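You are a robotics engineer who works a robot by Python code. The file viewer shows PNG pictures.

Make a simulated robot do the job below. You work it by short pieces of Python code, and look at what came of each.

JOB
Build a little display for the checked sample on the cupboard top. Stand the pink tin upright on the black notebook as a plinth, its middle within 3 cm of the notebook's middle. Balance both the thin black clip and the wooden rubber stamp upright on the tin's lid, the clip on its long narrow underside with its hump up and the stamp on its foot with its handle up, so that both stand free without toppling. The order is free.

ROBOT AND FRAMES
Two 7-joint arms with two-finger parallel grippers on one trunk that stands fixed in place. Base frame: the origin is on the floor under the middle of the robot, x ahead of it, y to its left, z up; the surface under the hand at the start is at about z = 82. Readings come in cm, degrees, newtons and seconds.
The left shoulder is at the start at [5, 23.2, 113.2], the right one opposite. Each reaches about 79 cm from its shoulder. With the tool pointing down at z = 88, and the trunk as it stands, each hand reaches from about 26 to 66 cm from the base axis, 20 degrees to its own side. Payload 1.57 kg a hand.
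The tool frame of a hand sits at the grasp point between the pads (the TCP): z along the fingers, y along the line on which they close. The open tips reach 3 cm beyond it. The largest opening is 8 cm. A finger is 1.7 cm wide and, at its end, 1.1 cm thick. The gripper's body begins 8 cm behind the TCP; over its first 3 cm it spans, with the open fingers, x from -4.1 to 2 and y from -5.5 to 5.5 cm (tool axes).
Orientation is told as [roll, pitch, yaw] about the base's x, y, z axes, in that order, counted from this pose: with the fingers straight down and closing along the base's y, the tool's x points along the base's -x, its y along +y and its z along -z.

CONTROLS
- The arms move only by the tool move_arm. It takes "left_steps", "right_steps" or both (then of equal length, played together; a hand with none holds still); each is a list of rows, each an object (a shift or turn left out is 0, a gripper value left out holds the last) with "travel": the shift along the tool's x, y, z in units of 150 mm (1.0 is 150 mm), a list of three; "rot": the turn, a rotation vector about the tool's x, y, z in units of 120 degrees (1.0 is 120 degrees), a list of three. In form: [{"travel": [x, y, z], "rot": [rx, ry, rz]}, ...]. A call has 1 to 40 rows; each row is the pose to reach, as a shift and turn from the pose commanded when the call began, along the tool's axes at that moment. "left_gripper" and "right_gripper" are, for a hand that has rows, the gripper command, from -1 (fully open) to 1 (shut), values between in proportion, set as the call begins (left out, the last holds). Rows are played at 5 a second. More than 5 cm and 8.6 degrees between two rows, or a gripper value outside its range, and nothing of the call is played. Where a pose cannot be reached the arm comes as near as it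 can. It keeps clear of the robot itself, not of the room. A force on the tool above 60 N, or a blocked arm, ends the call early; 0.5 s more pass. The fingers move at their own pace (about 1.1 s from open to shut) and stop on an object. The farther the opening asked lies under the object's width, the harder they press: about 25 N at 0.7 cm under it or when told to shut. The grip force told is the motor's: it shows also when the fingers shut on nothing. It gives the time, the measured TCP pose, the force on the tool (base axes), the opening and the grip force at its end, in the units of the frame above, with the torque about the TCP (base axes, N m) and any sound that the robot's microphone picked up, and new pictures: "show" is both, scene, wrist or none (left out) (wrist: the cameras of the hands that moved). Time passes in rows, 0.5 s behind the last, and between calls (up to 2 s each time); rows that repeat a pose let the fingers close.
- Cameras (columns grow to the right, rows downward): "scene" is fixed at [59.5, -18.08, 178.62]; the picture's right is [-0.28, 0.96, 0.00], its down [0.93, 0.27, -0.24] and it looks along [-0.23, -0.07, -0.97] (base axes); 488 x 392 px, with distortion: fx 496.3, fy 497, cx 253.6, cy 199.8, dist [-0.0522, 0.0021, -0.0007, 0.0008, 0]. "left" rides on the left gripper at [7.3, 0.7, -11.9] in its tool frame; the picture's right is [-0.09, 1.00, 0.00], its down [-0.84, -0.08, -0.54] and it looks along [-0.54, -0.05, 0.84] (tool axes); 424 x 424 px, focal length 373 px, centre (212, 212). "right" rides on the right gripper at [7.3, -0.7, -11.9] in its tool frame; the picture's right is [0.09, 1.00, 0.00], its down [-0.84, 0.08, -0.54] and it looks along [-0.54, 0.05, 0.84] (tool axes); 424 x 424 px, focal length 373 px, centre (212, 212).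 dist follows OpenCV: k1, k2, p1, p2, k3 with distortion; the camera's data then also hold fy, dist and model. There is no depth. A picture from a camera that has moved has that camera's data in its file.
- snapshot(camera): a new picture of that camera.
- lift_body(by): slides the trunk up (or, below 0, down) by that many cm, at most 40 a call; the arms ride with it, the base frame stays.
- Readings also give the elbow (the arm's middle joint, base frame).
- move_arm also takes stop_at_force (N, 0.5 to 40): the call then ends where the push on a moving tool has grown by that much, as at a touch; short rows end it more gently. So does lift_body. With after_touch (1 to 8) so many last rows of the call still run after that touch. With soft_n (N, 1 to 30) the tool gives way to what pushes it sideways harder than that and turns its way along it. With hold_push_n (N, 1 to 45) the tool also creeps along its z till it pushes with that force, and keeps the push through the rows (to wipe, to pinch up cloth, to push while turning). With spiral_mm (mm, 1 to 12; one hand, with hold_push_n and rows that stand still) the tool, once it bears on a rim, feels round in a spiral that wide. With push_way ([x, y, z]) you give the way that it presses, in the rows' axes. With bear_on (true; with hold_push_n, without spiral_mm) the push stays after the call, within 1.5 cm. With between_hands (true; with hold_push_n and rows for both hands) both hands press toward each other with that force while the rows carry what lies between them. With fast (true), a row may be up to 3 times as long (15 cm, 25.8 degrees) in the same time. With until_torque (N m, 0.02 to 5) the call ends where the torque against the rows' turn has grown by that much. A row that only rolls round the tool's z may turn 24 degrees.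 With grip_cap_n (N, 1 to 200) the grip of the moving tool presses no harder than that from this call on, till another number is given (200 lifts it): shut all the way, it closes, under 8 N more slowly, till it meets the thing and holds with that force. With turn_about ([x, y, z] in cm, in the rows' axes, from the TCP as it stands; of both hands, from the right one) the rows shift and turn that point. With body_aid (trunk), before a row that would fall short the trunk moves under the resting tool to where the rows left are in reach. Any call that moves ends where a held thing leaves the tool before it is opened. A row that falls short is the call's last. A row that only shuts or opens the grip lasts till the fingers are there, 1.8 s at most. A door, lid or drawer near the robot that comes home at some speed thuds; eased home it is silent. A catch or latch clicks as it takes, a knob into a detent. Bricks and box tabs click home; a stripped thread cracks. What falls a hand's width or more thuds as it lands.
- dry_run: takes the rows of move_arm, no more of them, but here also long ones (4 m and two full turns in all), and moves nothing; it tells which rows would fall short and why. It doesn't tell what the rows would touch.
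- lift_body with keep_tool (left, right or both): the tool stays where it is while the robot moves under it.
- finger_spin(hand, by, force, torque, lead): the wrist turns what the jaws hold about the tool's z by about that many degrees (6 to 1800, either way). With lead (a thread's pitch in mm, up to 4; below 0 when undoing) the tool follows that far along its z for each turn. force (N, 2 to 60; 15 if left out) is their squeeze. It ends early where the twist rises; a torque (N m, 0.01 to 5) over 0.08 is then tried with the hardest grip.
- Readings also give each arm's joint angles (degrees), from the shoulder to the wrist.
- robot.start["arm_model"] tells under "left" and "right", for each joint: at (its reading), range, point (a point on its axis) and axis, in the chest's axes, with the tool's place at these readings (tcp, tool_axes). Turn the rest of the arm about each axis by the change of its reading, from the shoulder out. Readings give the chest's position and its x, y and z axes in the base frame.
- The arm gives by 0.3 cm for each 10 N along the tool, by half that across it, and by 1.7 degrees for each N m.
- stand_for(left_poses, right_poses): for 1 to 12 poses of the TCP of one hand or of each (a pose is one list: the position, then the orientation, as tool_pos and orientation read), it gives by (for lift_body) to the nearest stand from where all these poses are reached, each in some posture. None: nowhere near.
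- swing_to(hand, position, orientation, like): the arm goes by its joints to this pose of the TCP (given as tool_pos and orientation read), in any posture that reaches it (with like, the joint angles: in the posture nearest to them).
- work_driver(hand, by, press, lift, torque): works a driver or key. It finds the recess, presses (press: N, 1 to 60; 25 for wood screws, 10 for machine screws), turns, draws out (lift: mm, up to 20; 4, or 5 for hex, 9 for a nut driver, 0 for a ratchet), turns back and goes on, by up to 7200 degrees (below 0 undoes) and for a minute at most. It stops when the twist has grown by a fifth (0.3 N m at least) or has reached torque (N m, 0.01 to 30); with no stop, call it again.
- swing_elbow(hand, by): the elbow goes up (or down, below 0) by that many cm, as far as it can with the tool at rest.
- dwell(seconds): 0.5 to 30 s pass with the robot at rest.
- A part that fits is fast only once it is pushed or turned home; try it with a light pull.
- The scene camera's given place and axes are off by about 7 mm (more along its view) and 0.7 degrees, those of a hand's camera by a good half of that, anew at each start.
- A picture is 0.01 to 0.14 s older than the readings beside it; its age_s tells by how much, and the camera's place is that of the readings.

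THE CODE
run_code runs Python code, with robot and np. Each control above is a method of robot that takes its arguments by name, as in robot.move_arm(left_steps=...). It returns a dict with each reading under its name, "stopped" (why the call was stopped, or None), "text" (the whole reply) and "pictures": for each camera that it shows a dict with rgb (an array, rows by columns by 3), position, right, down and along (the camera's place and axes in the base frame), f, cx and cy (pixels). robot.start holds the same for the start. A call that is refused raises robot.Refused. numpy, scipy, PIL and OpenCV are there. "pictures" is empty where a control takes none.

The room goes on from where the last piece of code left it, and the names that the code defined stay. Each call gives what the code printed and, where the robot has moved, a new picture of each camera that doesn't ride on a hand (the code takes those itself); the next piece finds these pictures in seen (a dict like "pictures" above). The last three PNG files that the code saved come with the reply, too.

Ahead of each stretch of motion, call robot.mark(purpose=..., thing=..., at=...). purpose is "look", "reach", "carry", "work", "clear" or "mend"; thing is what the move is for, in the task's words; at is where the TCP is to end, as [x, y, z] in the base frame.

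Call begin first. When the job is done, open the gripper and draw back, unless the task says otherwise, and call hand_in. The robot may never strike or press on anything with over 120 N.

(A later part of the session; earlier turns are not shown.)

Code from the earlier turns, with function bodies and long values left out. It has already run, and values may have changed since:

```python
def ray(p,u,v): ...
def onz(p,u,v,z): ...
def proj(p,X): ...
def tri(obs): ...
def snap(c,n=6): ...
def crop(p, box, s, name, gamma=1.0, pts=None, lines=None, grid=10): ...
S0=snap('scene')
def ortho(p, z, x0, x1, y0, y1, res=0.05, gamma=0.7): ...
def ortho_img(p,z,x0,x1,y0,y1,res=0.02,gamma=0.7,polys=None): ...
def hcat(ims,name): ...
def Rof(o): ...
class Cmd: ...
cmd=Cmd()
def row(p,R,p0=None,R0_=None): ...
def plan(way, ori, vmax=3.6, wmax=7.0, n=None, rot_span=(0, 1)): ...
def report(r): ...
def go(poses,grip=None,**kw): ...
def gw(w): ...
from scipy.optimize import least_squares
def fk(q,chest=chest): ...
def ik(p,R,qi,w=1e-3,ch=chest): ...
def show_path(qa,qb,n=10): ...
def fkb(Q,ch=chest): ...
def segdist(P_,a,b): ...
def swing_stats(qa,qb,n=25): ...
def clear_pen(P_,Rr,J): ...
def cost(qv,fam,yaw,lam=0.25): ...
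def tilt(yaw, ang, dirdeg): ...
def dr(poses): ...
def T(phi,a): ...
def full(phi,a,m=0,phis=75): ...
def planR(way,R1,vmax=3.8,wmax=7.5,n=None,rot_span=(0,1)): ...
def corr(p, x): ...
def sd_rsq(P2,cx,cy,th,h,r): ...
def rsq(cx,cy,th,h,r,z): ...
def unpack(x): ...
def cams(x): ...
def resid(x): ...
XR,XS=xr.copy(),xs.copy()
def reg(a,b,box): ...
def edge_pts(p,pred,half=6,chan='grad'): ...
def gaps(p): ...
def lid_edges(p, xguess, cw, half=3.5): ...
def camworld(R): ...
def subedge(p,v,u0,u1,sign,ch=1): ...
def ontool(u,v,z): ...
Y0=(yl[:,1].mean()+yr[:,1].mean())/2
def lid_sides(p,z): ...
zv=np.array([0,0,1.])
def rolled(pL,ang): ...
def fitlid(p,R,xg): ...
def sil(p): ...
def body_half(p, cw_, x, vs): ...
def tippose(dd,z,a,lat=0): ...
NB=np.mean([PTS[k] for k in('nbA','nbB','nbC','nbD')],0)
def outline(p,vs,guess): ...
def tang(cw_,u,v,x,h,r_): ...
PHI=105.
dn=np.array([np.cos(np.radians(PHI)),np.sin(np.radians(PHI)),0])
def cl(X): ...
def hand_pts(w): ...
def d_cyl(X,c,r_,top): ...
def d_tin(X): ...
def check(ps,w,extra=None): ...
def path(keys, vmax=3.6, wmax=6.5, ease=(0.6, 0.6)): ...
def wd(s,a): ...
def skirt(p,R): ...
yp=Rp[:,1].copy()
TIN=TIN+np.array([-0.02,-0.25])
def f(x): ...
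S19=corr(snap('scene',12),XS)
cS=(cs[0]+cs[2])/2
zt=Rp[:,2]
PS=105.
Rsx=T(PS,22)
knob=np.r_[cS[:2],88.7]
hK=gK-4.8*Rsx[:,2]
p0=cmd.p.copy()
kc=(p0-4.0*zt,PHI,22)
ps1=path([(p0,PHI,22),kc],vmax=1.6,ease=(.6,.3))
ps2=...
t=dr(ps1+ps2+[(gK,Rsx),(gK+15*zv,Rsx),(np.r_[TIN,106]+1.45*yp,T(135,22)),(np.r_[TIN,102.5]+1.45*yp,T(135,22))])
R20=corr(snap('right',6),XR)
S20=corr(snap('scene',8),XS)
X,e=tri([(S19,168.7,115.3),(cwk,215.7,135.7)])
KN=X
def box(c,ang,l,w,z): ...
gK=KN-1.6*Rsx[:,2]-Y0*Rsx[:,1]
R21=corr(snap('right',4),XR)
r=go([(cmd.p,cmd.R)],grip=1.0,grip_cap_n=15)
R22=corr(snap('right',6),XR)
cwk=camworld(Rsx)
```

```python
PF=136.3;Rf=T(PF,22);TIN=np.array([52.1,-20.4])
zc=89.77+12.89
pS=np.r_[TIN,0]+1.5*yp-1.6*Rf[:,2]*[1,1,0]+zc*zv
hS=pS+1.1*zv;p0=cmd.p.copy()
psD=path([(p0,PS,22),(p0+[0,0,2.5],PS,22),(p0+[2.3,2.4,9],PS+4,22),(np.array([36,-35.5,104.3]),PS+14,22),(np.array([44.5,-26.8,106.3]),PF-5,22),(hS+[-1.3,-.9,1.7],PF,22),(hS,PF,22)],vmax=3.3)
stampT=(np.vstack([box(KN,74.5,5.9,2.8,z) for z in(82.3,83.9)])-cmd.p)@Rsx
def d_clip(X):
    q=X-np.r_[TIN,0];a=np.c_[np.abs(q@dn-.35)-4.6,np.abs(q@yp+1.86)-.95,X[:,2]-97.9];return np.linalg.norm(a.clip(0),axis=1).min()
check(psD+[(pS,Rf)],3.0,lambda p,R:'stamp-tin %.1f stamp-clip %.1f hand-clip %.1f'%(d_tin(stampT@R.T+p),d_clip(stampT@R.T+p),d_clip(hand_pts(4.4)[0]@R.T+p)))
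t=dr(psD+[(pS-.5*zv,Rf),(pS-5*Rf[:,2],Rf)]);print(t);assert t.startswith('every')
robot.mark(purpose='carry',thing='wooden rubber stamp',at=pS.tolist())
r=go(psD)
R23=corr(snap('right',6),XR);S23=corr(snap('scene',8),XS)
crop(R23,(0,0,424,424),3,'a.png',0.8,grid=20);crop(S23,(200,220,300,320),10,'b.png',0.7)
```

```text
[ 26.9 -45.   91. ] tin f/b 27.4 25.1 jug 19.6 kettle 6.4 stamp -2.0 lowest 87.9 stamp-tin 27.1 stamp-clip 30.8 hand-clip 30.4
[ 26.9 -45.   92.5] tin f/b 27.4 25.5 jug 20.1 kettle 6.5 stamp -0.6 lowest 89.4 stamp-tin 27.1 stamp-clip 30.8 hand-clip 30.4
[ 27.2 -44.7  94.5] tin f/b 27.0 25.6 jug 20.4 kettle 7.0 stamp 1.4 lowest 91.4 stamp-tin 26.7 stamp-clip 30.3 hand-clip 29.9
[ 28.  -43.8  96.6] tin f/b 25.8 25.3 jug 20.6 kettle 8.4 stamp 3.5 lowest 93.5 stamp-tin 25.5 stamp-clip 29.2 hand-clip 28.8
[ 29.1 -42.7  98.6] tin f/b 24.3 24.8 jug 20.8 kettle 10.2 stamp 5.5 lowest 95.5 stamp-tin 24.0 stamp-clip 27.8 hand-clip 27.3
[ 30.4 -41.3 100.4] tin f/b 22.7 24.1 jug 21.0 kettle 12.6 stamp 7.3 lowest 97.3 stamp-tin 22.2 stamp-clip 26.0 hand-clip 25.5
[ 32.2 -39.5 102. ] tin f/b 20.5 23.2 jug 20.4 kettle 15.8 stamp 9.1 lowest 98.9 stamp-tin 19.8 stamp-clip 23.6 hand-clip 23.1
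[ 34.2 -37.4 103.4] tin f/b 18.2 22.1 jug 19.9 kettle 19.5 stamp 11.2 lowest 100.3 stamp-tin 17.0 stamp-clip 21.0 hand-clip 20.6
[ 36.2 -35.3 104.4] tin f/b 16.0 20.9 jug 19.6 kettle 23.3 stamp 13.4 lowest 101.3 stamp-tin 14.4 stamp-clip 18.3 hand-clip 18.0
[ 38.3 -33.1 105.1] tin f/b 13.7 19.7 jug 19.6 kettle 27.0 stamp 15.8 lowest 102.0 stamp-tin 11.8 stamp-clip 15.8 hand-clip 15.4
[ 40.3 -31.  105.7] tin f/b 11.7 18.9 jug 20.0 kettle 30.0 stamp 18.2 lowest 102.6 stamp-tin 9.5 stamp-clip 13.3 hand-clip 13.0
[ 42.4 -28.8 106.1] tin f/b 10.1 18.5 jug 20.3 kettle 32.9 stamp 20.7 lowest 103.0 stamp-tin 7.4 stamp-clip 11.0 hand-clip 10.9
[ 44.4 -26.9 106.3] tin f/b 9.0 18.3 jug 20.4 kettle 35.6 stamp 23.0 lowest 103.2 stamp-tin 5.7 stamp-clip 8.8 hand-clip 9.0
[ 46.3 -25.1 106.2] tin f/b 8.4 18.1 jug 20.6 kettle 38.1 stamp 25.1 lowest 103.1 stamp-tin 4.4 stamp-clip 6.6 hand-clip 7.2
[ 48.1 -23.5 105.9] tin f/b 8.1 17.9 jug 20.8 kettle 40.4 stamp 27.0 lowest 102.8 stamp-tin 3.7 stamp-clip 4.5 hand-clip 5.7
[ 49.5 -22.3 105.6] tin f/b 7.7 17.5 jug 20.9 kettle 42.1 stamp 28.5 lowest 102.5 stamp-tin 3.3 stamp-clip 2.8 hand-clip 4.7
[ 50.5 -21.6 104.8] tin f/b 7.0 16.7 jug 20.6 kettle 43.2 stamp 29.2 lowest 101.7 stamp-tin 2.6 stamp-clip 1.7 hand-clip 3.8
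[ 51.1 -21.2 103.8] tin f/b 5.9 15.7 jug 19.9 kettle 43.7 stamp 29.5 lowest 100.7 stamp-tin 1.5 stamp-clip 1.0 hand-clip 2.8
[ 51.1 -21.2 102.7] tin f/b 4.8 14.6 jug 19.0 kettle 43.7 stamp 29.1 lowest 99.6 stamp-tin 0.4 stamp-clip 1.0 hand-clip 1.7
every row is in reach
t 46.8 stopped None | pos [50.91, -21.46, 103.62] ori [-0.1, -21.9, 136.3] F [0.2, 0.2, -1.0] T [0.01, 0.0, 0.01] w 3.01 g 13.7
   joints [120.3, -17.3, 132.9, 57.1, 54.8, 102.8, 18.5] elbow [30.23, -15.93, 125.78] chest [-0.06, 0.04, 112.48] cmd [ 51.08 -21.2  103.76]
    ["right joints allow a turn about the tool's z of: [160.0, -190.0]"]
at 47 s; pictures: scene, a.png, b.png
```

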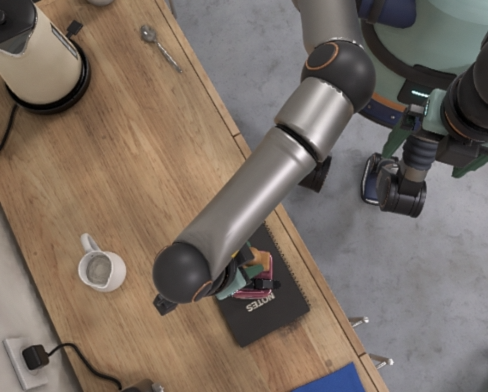

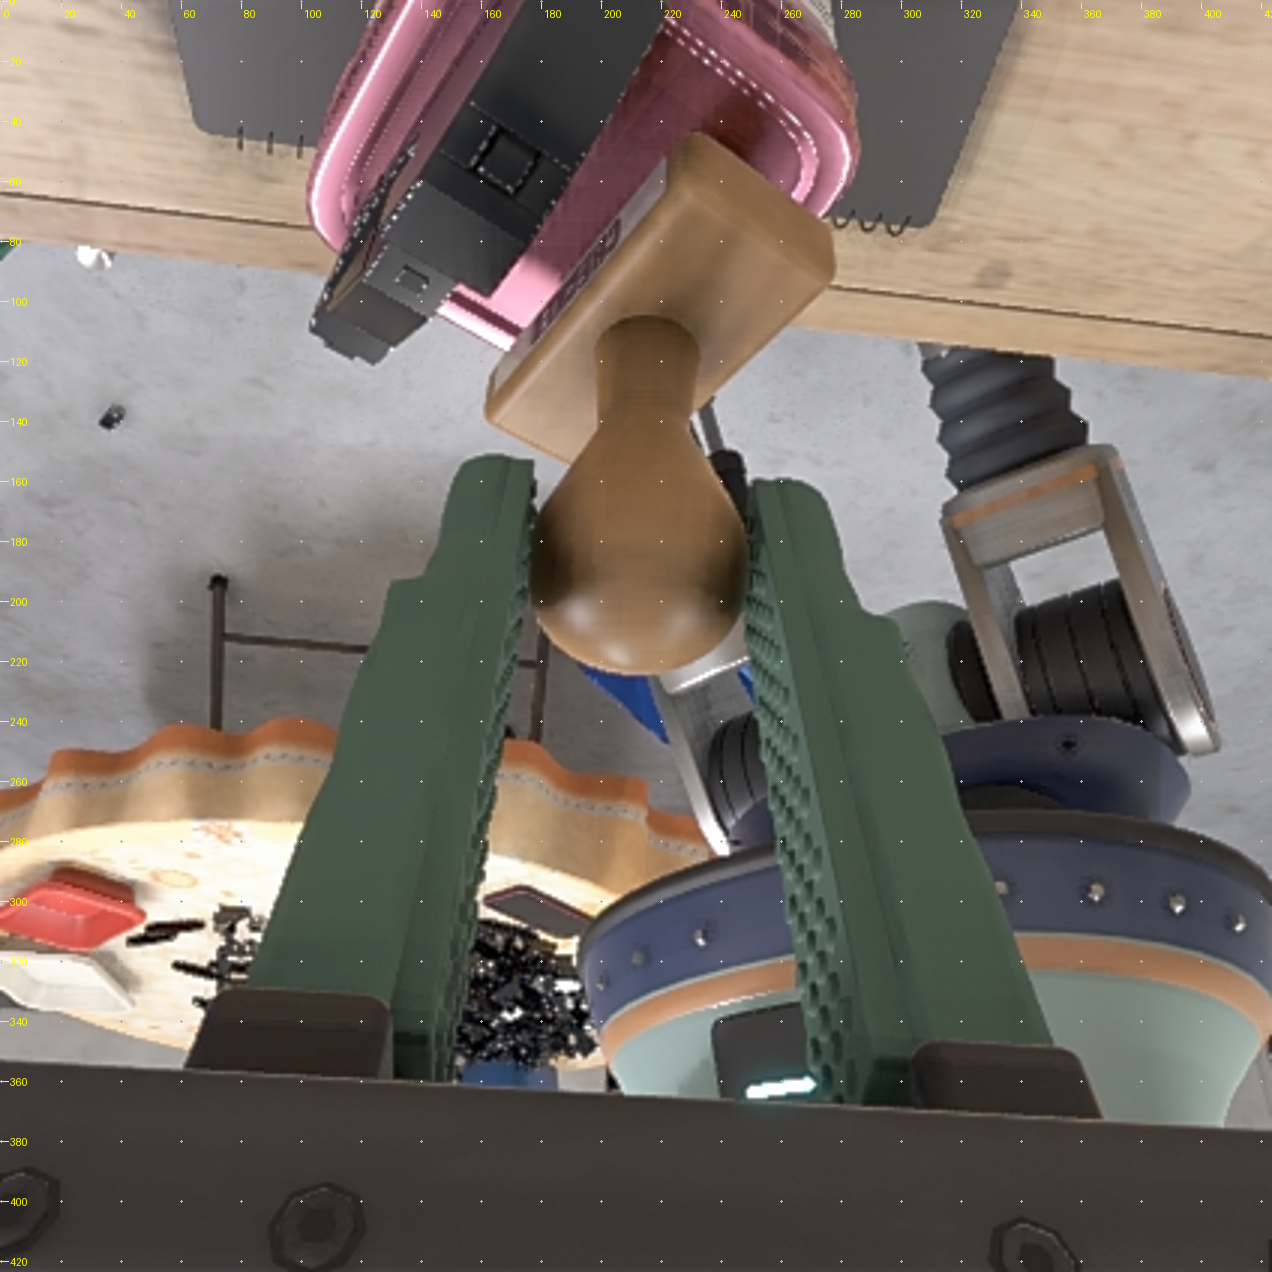

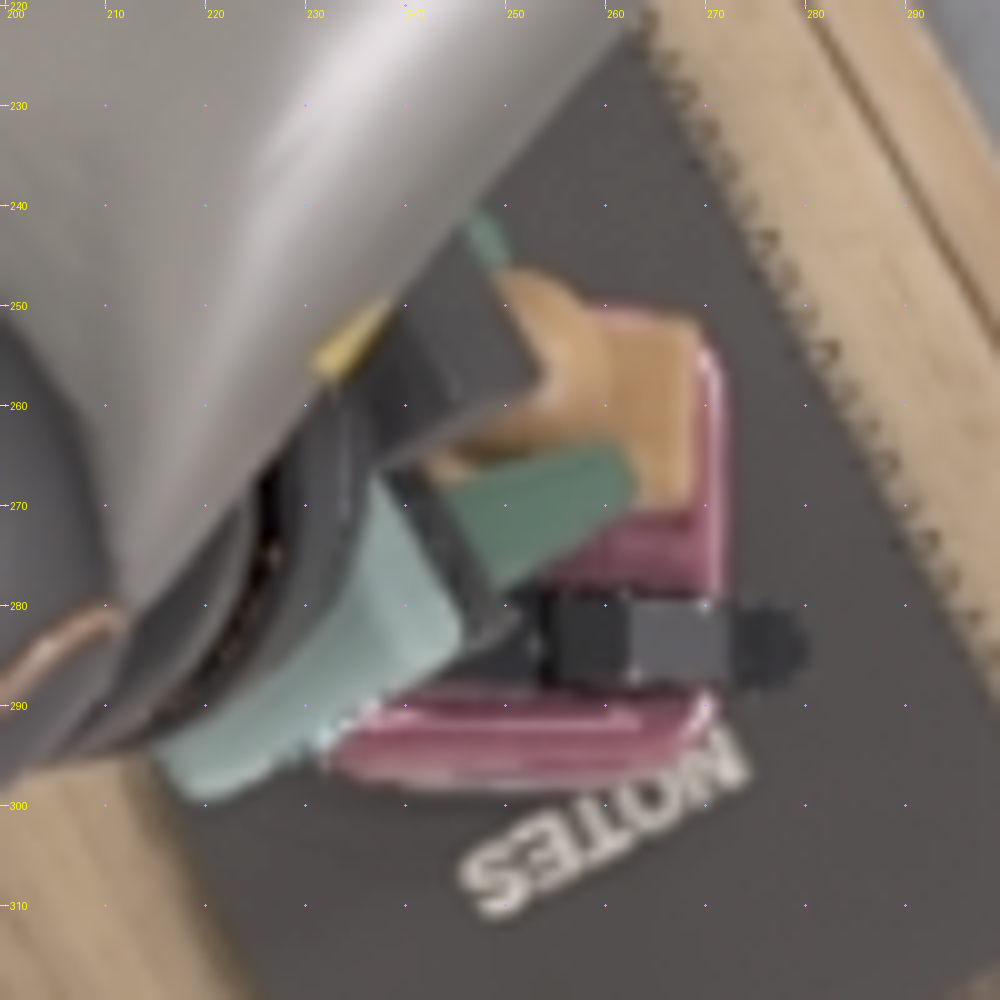

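```python
print('stamp in hand',reg(R22,R23,(190,95,240,215)),reg(R22,R23,(205,70,270,125)))
cwf=camworld(Rf)
silp=[(101.5,65),(106,45),(116,22),(127,2),(104,77),(112,84),(146,105.5),(168,116),(283,60),(274,72)]
grv=[(222,7),(245,24),(262,38),(269.5,52),(266,63),(113.5,60),(118.5,44),(128,27),(140,8)]
def f(x):
    c=dn*x[0]+yp*x[1]
    return np.r_[sd_rsq(np.array([onz(cwf,u,v,x[3]-.1)[:2] for u,v in silp]),c[0],c[1],x[2],3.75,1.41),sd_rsq(np.array([onz(cwf,u,v,x[3]-.03)[:2] for u,v in grv]),c[0],c[1],x[2],3.14,1.24)]
s5=least_squares(f,[.5,-1.2,PHI,-8.8]);print(s5.x.round(2),s5.fun.round(2));c=dn*s5.x[0]+yp*s5.x[1]
kn=Rf@Rsx.T@(KN-gK);print('stamp rel lid centre: along %.2f lat %.2f, foot over seen lid %.2f'%((kn-c)@dn,(kn-c)@yp,kn[2]-6.0-s5.x[3]))
a,b=onz(S23,269,251.5,97.6),onz(S23,269,270.7,97.6);lc=onz(S20,248.8,272.4,94.8);print('scene: along %.2f lat %.2f'%(((a+b)/2-lc)@dn-2.95,((a+b)/2-lc)@yp))
crop(R23,(90,0,300,150),6,'a.png',0.8,lines=[proj(cwf,rsq(c[0],c[1],s5.x[2],3.75,1.41,s5.x[3]-.1)),proj(cwf,rsq(c[0],c[1],s5.x[2],3.14,1.24,s5.x[3]-.03)),proj(cwf,box(kn,105.6,5.9,2.8,kn[2]-4.4))])
```

```text
stamp in hand (0.76, array([-0.49,  0.63], dtype=float32)) (0.824, array([0.18, 0.13], dtype=float32))
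[  0.52  -1.37 104.87  -8.7 ] [-0.16 -0.06  0.03  0.02 -0.01 -0.05  0.09 -0.02  0.01  0.04 -0.05 -0.02 -0.03  0.03 -0.01 -0.02  0.09  0.1   0.06]
stamp rel lid centre: along -0.02 lat 1.70, foot over seen lid 1.22
scene: along 0.30 lat 1.66
at 47 s; pictures: a.png
```

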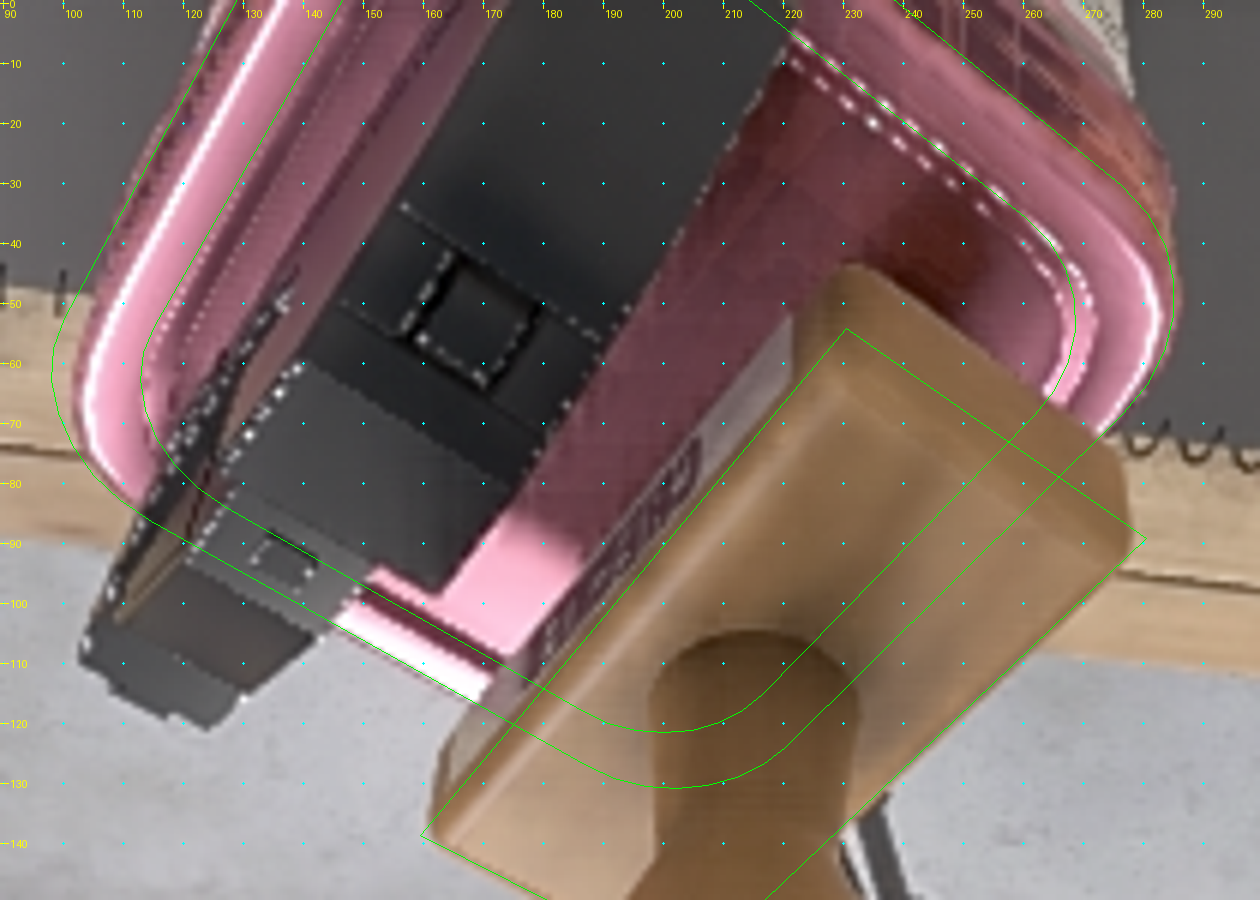

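```python
sh=-0.32*yp-0.1*dn;p0=cmd.p.copy()
robot.mark(purpose='carry',thing='wooden rubber stamp',at=(p0+sh-0.95*zv).tolist())
r=go([(p0+sh*min(1,a/.55)-zv*a,Rf) for a in(.25,.55,.72,.84,.96,1.08,1.2,1.32,1.44,1.56)],stop_at_force=2.5)
R24=corr(snap('right',6),XR);S24=corr(snap('scene',8),XS)
print('stamp in hand',reg(R23,R24,(205,70,270,125)),reg(R23,R24,(190,150,240,215)))
crop(R24,(90,0,310,240),5,'a.png',0.8)
```

```text
t 49.0 stopped stopped in row 8 (right hand): the force on the tool changed by as much as was asked; the commanded pose now lies on the row's line, as far along as the tool got | pos [51.41, -21.21, 102.61] ori [-0.1, -21.8, 136.4] F [-0.1, 0.0, 1.4] T [0.04, -0.01, 0.04] w 3.01 g 13.3
   joints [118.9, -17.1, 132.9, 56.3, 55.2, 101.9, 18.7] elbow [30.57, -16.0, 125.23] chest [-0.05, 0.04, 112.47] cmd [ 51.41 -21.21 102.61]
    ["right joints allow a turn about the tool's z of: [150.0, -190.0]", "stopped in row 8 (right hand): the force on the tool changed by as much as was asked; the commanded pose now lies on the row's line, as far along as the tool got"]
stamp in hand (0.927, array([-0.23,  0.43], dtype=float32)) (0.97, array([0.13, 0.02], dtype=float32))
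at 49 s; pictures: scene, a.png
```

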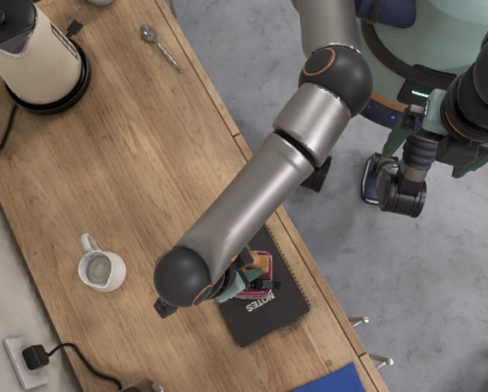

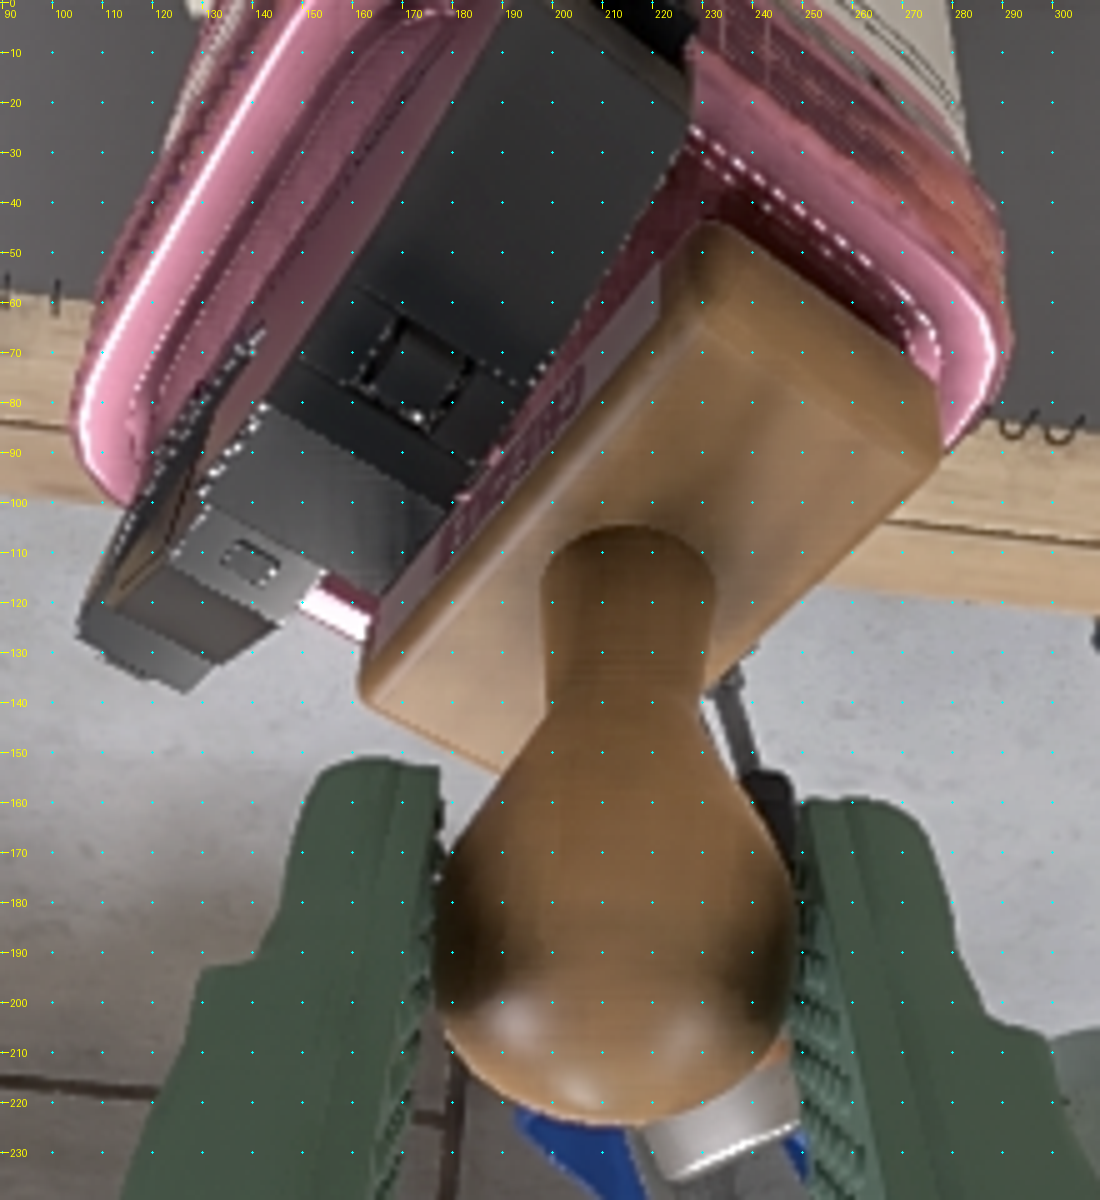

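```python
robot.mark(purpose='clear',thing='wooden rubber stamp',at=cmd.p.tolist())
r=go([(cmd.p,cmd.R)],grip=gw(4.8))
R25=corr(snap('right',6),XR)
print('stamp',reg(R24,R25,(205,70,270,125)),reg(R24,R25,(190,150,238,226)),'clip',reg(R24,R25,(140,50,200,100)))
crop(R25,(90,0,310,240),5,'a.png',0.8)
p0=cmd.p.copy();k1=(p0-5*Rf[:,2],PF,22)
endp=np.array([44,-37,110.])
psE=path([(p0,PF,22),(p0-2.5*Rf[:,2],PF,22),k1,(k1[0]+[-.5,-4,2],PF-4,22),(endp,120,22)],vmax=3.2)
def d_stamp(X): return d_cyl(X,(p0+1.6*Rf[:,2])[:2],1.5,102.7)
check(psE,8,lambda p,R:'stamp %.1f'%d_stamp(hand_pts(4.8)[0]@R.T+p));print(dr(psE))
```

```text
t 49.5 stopped None | pos [51.41, -21.21, 102.61] ori [-0.1, -21.8, 136.4] F [0.7, -0.1, 0.1] T [0.02, 0.03, -0.01] w 4.84 g 0.0
   joints [118.9, -17.1, 132.9, 56.4, 55.2, 101.9, 18.6] elbow [30.57, -16.0, 125.23] chest [-0.05, 0.04, 112.48] cmd [ 51.41 -21.21 102.61]
    ["right joints allow a turn about the tool's z of: [150.0, -190.0]"]
stamp (0.956, array([ 0.15, -0.09], dtype=float32)) (0.91, array([ 0.14, -0.23], dtype=float32)) clip (0.978, array([-0.01,  0.04], dtype=float32))
[ 51.8 -21.5 103.8] tin f/b 6.0 15.8 jug 19.8 kettle 43.8 stamp 27.5 lowest 100.7 stamp 0.9
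[ 52.3 -22.  105.7] tin f/b 7.8 17.7 jug 21.0 kettle 43.9 stamp 28.3 lowest 102.6 stamp 1.0
[ 52.7 -22.9 107.7] tin f/b 9.8 19.8 jug 21.2 kettle 43.7 stamp 29.1 lowest 104.6 stamp 2.5
[ 52.4 -25.5 109. ] tin f/b 11.2 21.4 jug 20.4 kettle 41.5 stamp 28.2 lowest 105.9 stamp 4.0
[ 51.8 -28.1 109.5] tin f/b 11.7 22.2 jug 19.5 kettle 39.0 stamp 26.8 lowest 106.4 stamp 5.1
[ 50.6 -30.5 109.7] tin f/b 12.3 22.9 jug 19.0 kettle 36.3 stamp 25.2 lowest 106.6 stamp 6.5
[ 48.9 -32.7 109.9] tin f/b 13.1 23.8 jug 18.9 kettle 33.6 stamp 23.4 lowest 106.8 stamp 8.3
[ 47.  -34.6 110. ] tin f/b 13.9 24.6 jug 18.3 kettle 31.0 stamp 21.8 lowest 106.9 stamp 10.2
[ 45.3 -36.1 110. ] tin f/b 14.7 25.1 jug 18.1 kettle 28.9 stamp 20.5 lowest 106.9 stamp 11.9
[ 44. -37. 110.] tin f/b 15.4 25.5 jug 18.0 kettle 27.5 stamp 19.7 lowest 106.9 stamp 13.1
every row is in reach
at 50 s; pictures: scene, a.png
```

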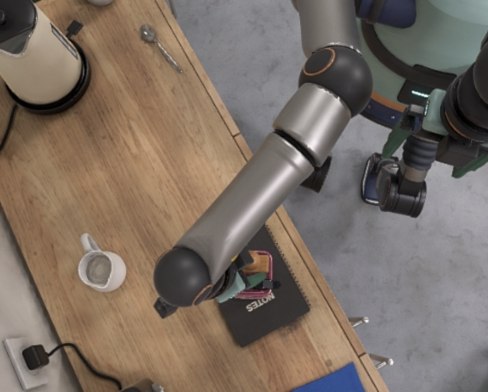

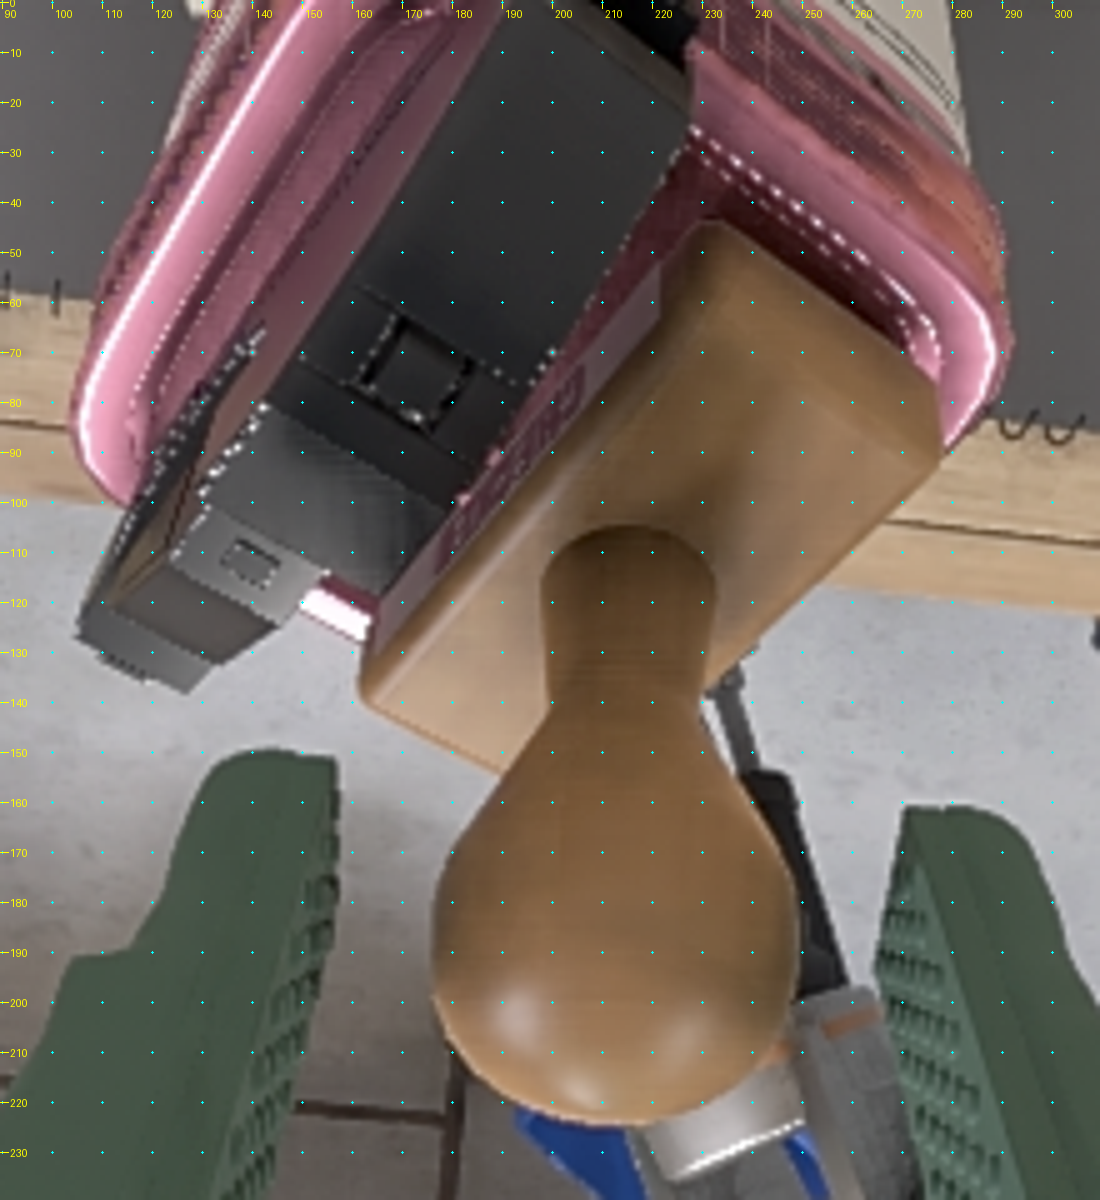

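```python
endp=np.array([53.,-33.,109.])
psE=path([(p0,PF,22),(p0-2.5*Rf[:,2],PF,22),k1,(k1[0]+[.4,-3.6,1.4],PF-7,22),(endp,112,22)],vmax=2.8)
t=dr(psE);print(t);assert t.startswith('every')
robot.mark(purpose='clear',thing='wooden rubber stamp',at=endp.tolist())
r=go(psE,grip=-1.0)
R26=corr(snap('right',6),XR);S26=corr(snap('scene',10),XS);L26=snap('left',6)
lc=onz(S26,248.8,272.4,94.8);print('tin middle',lc.round(2),'notebook middle',NB.round(2),'apart',np.linalg.norm((lc-NB)[:2]).round(2))
for nm,b in(('jug',(74,228,130,296)),('notebook',(225,315,315,352)),('spoon',(138,22,188,76)),('kettle',(5,60,92,116)),('cloth',(290,355,370,392)),('tin',(222,284,278,302))):print(nm,reg(S0 if nm!='tin' else S20,S26,b))
crop(R26,(0,0,424,424),3,'a.png',0.8,grid=0);crop(S26,(180,205,320,355),8,'b.png',0.7,grid=0);crop(L26,(0,40,220,260),5,'c.png',0.8,grid=0)
```

```text
every row is in reach
t 51.5 stopped None | pos [52.85, -33.18, 109.07] ori [-0.1, -21.8, 112.1] F [-0.3, 0.5, -0.1] T [0.05, -0.03, -0.02] w 8.01 g 0.1
   joints [119.1, 2.3, 125.5, 39.2, 57.5, 110.3, 37.5] elbow [31.01, -26.01, 125.65] chest [-0.04, 0.02, 112.48] cmd [ 53. -33. 109.]
    ["right joints allow a turn about the tool's z of: [130.0, -210.0]"]
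tin middle [ 51.99 -20.57  94.8 ] notebook middle [ 52.16 -20.38  83.43] apart 0.25
jug (0.316, array([-0.16, -0.22], dtype=float32))
notebook (0.994, array([-0.13, -0.07], dtype=float32))
spoon (0.678, array([0.16, 0.19], dtype=float32))
kettle (0.985, array([0.  , 0.12], dtype=float32))
cloth (0.998, array([0.01, 0.02], dtype=float32))
tin (0.996, array([-0.02,  0.  ], dtype=float32))
at 51 s; pictures: scene, a.png, b.png, c.png
```

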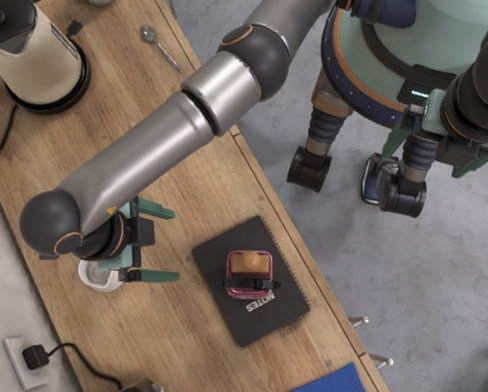

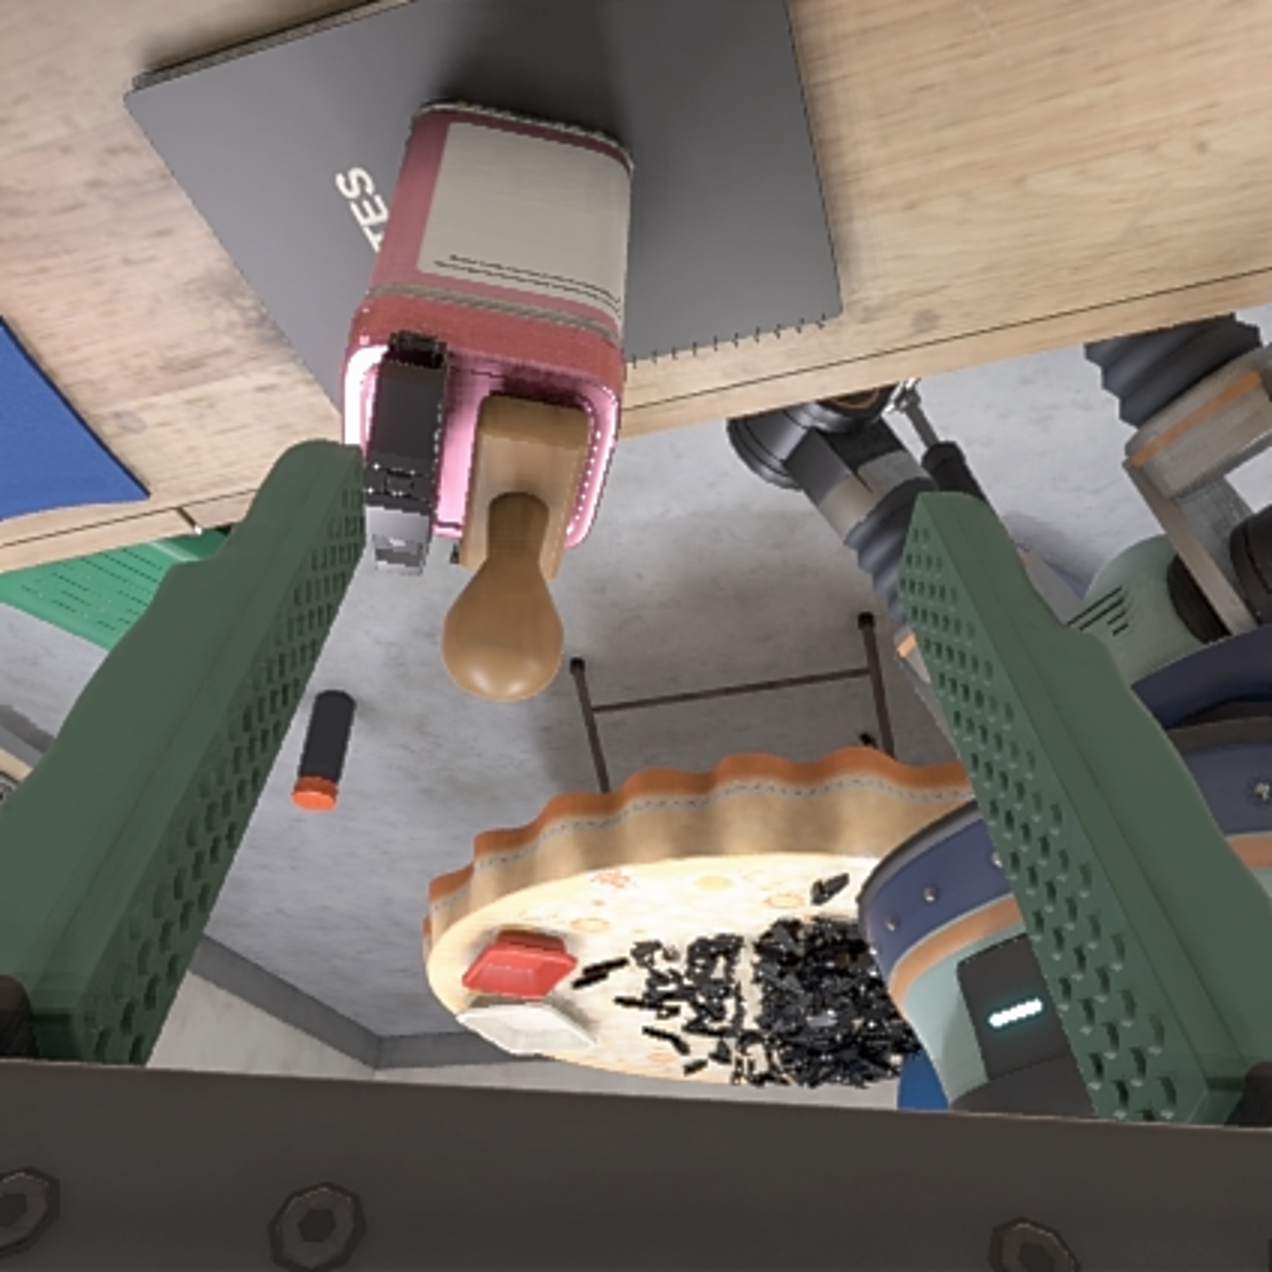

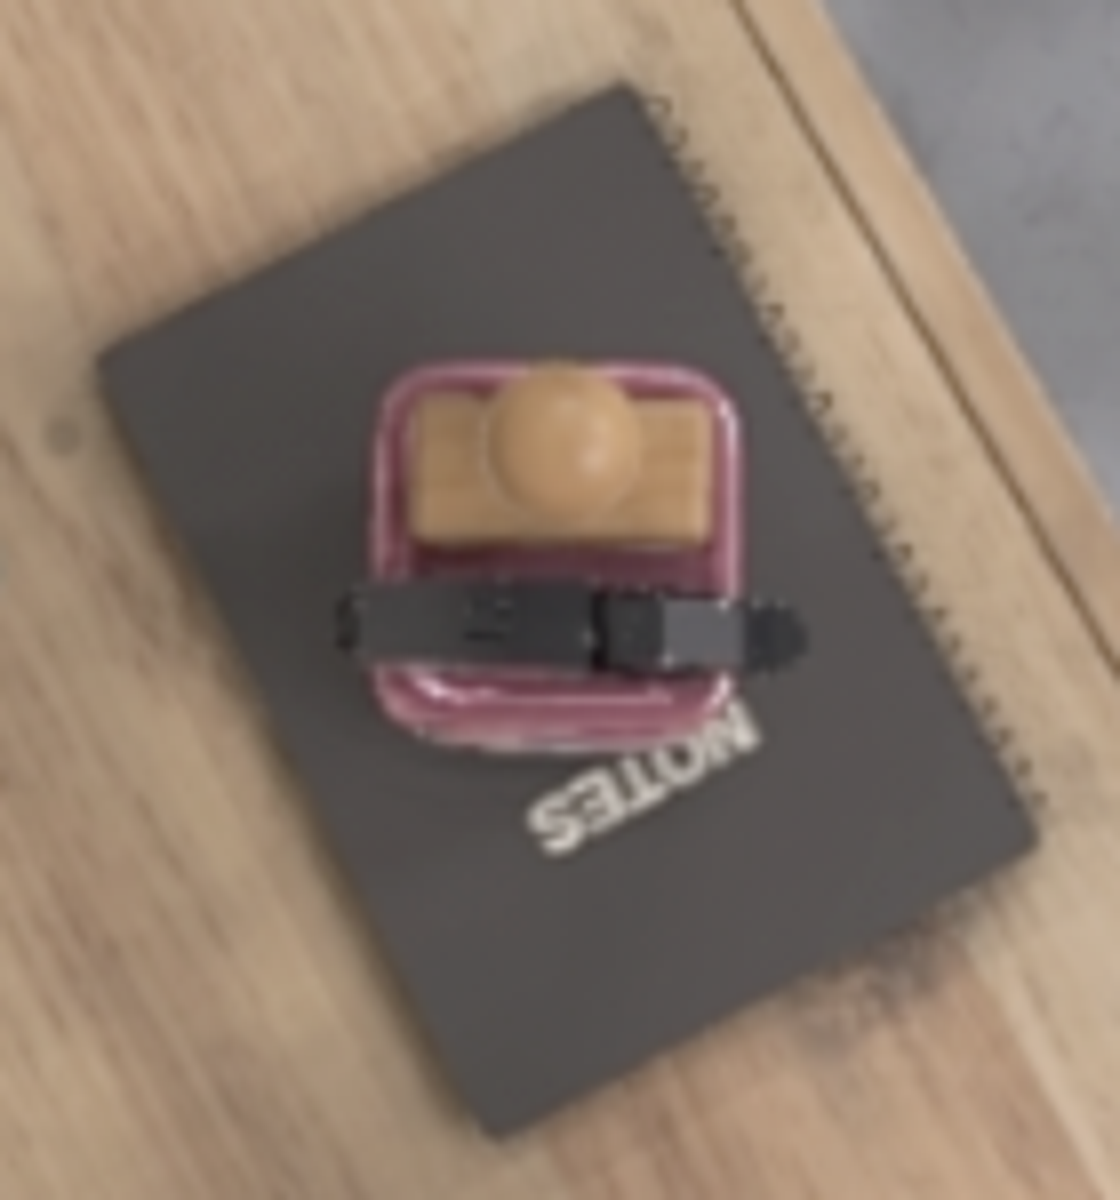

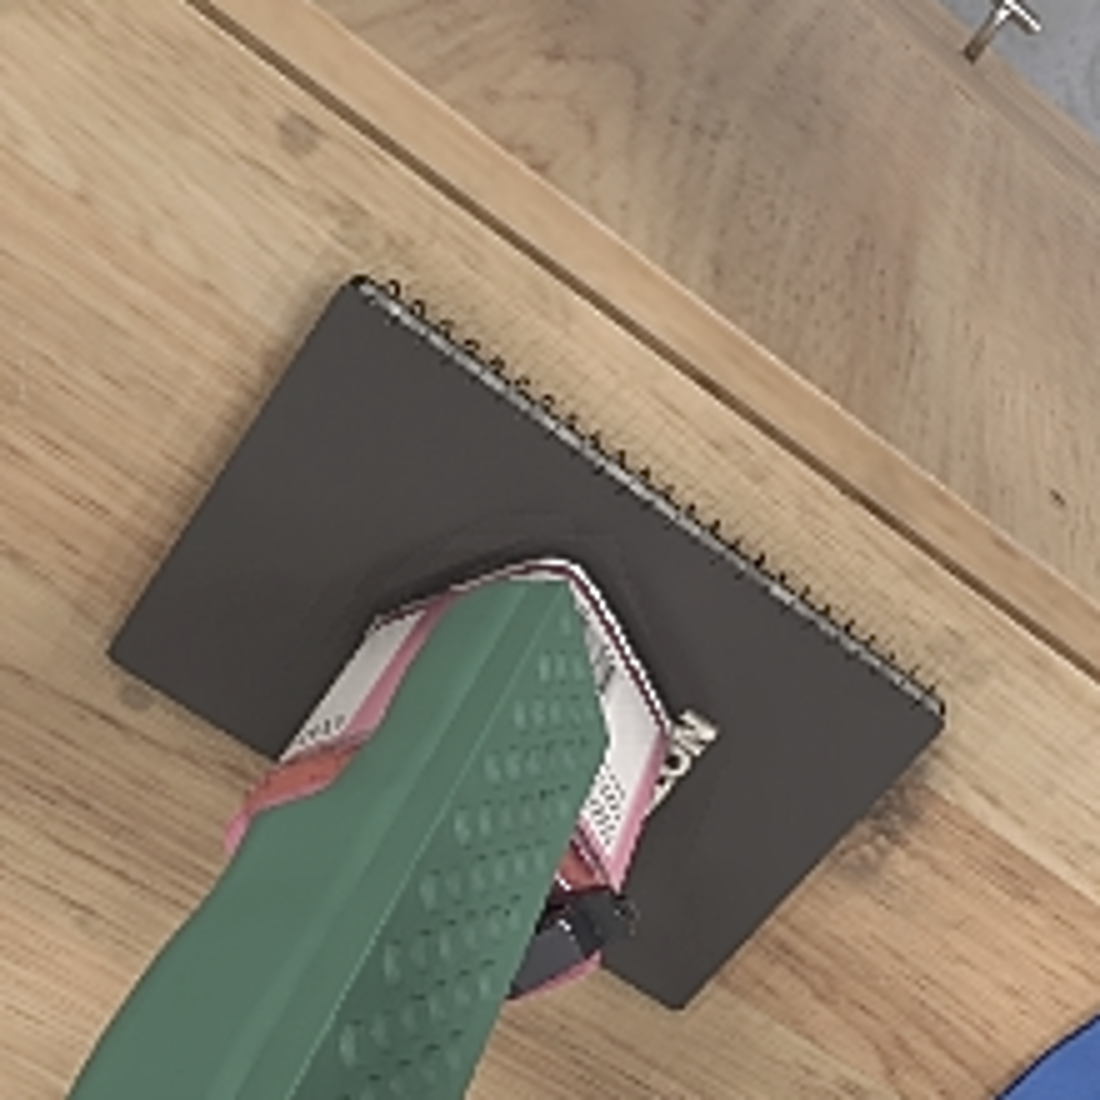

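Request:
hand_in()

```text
Handed in.
```

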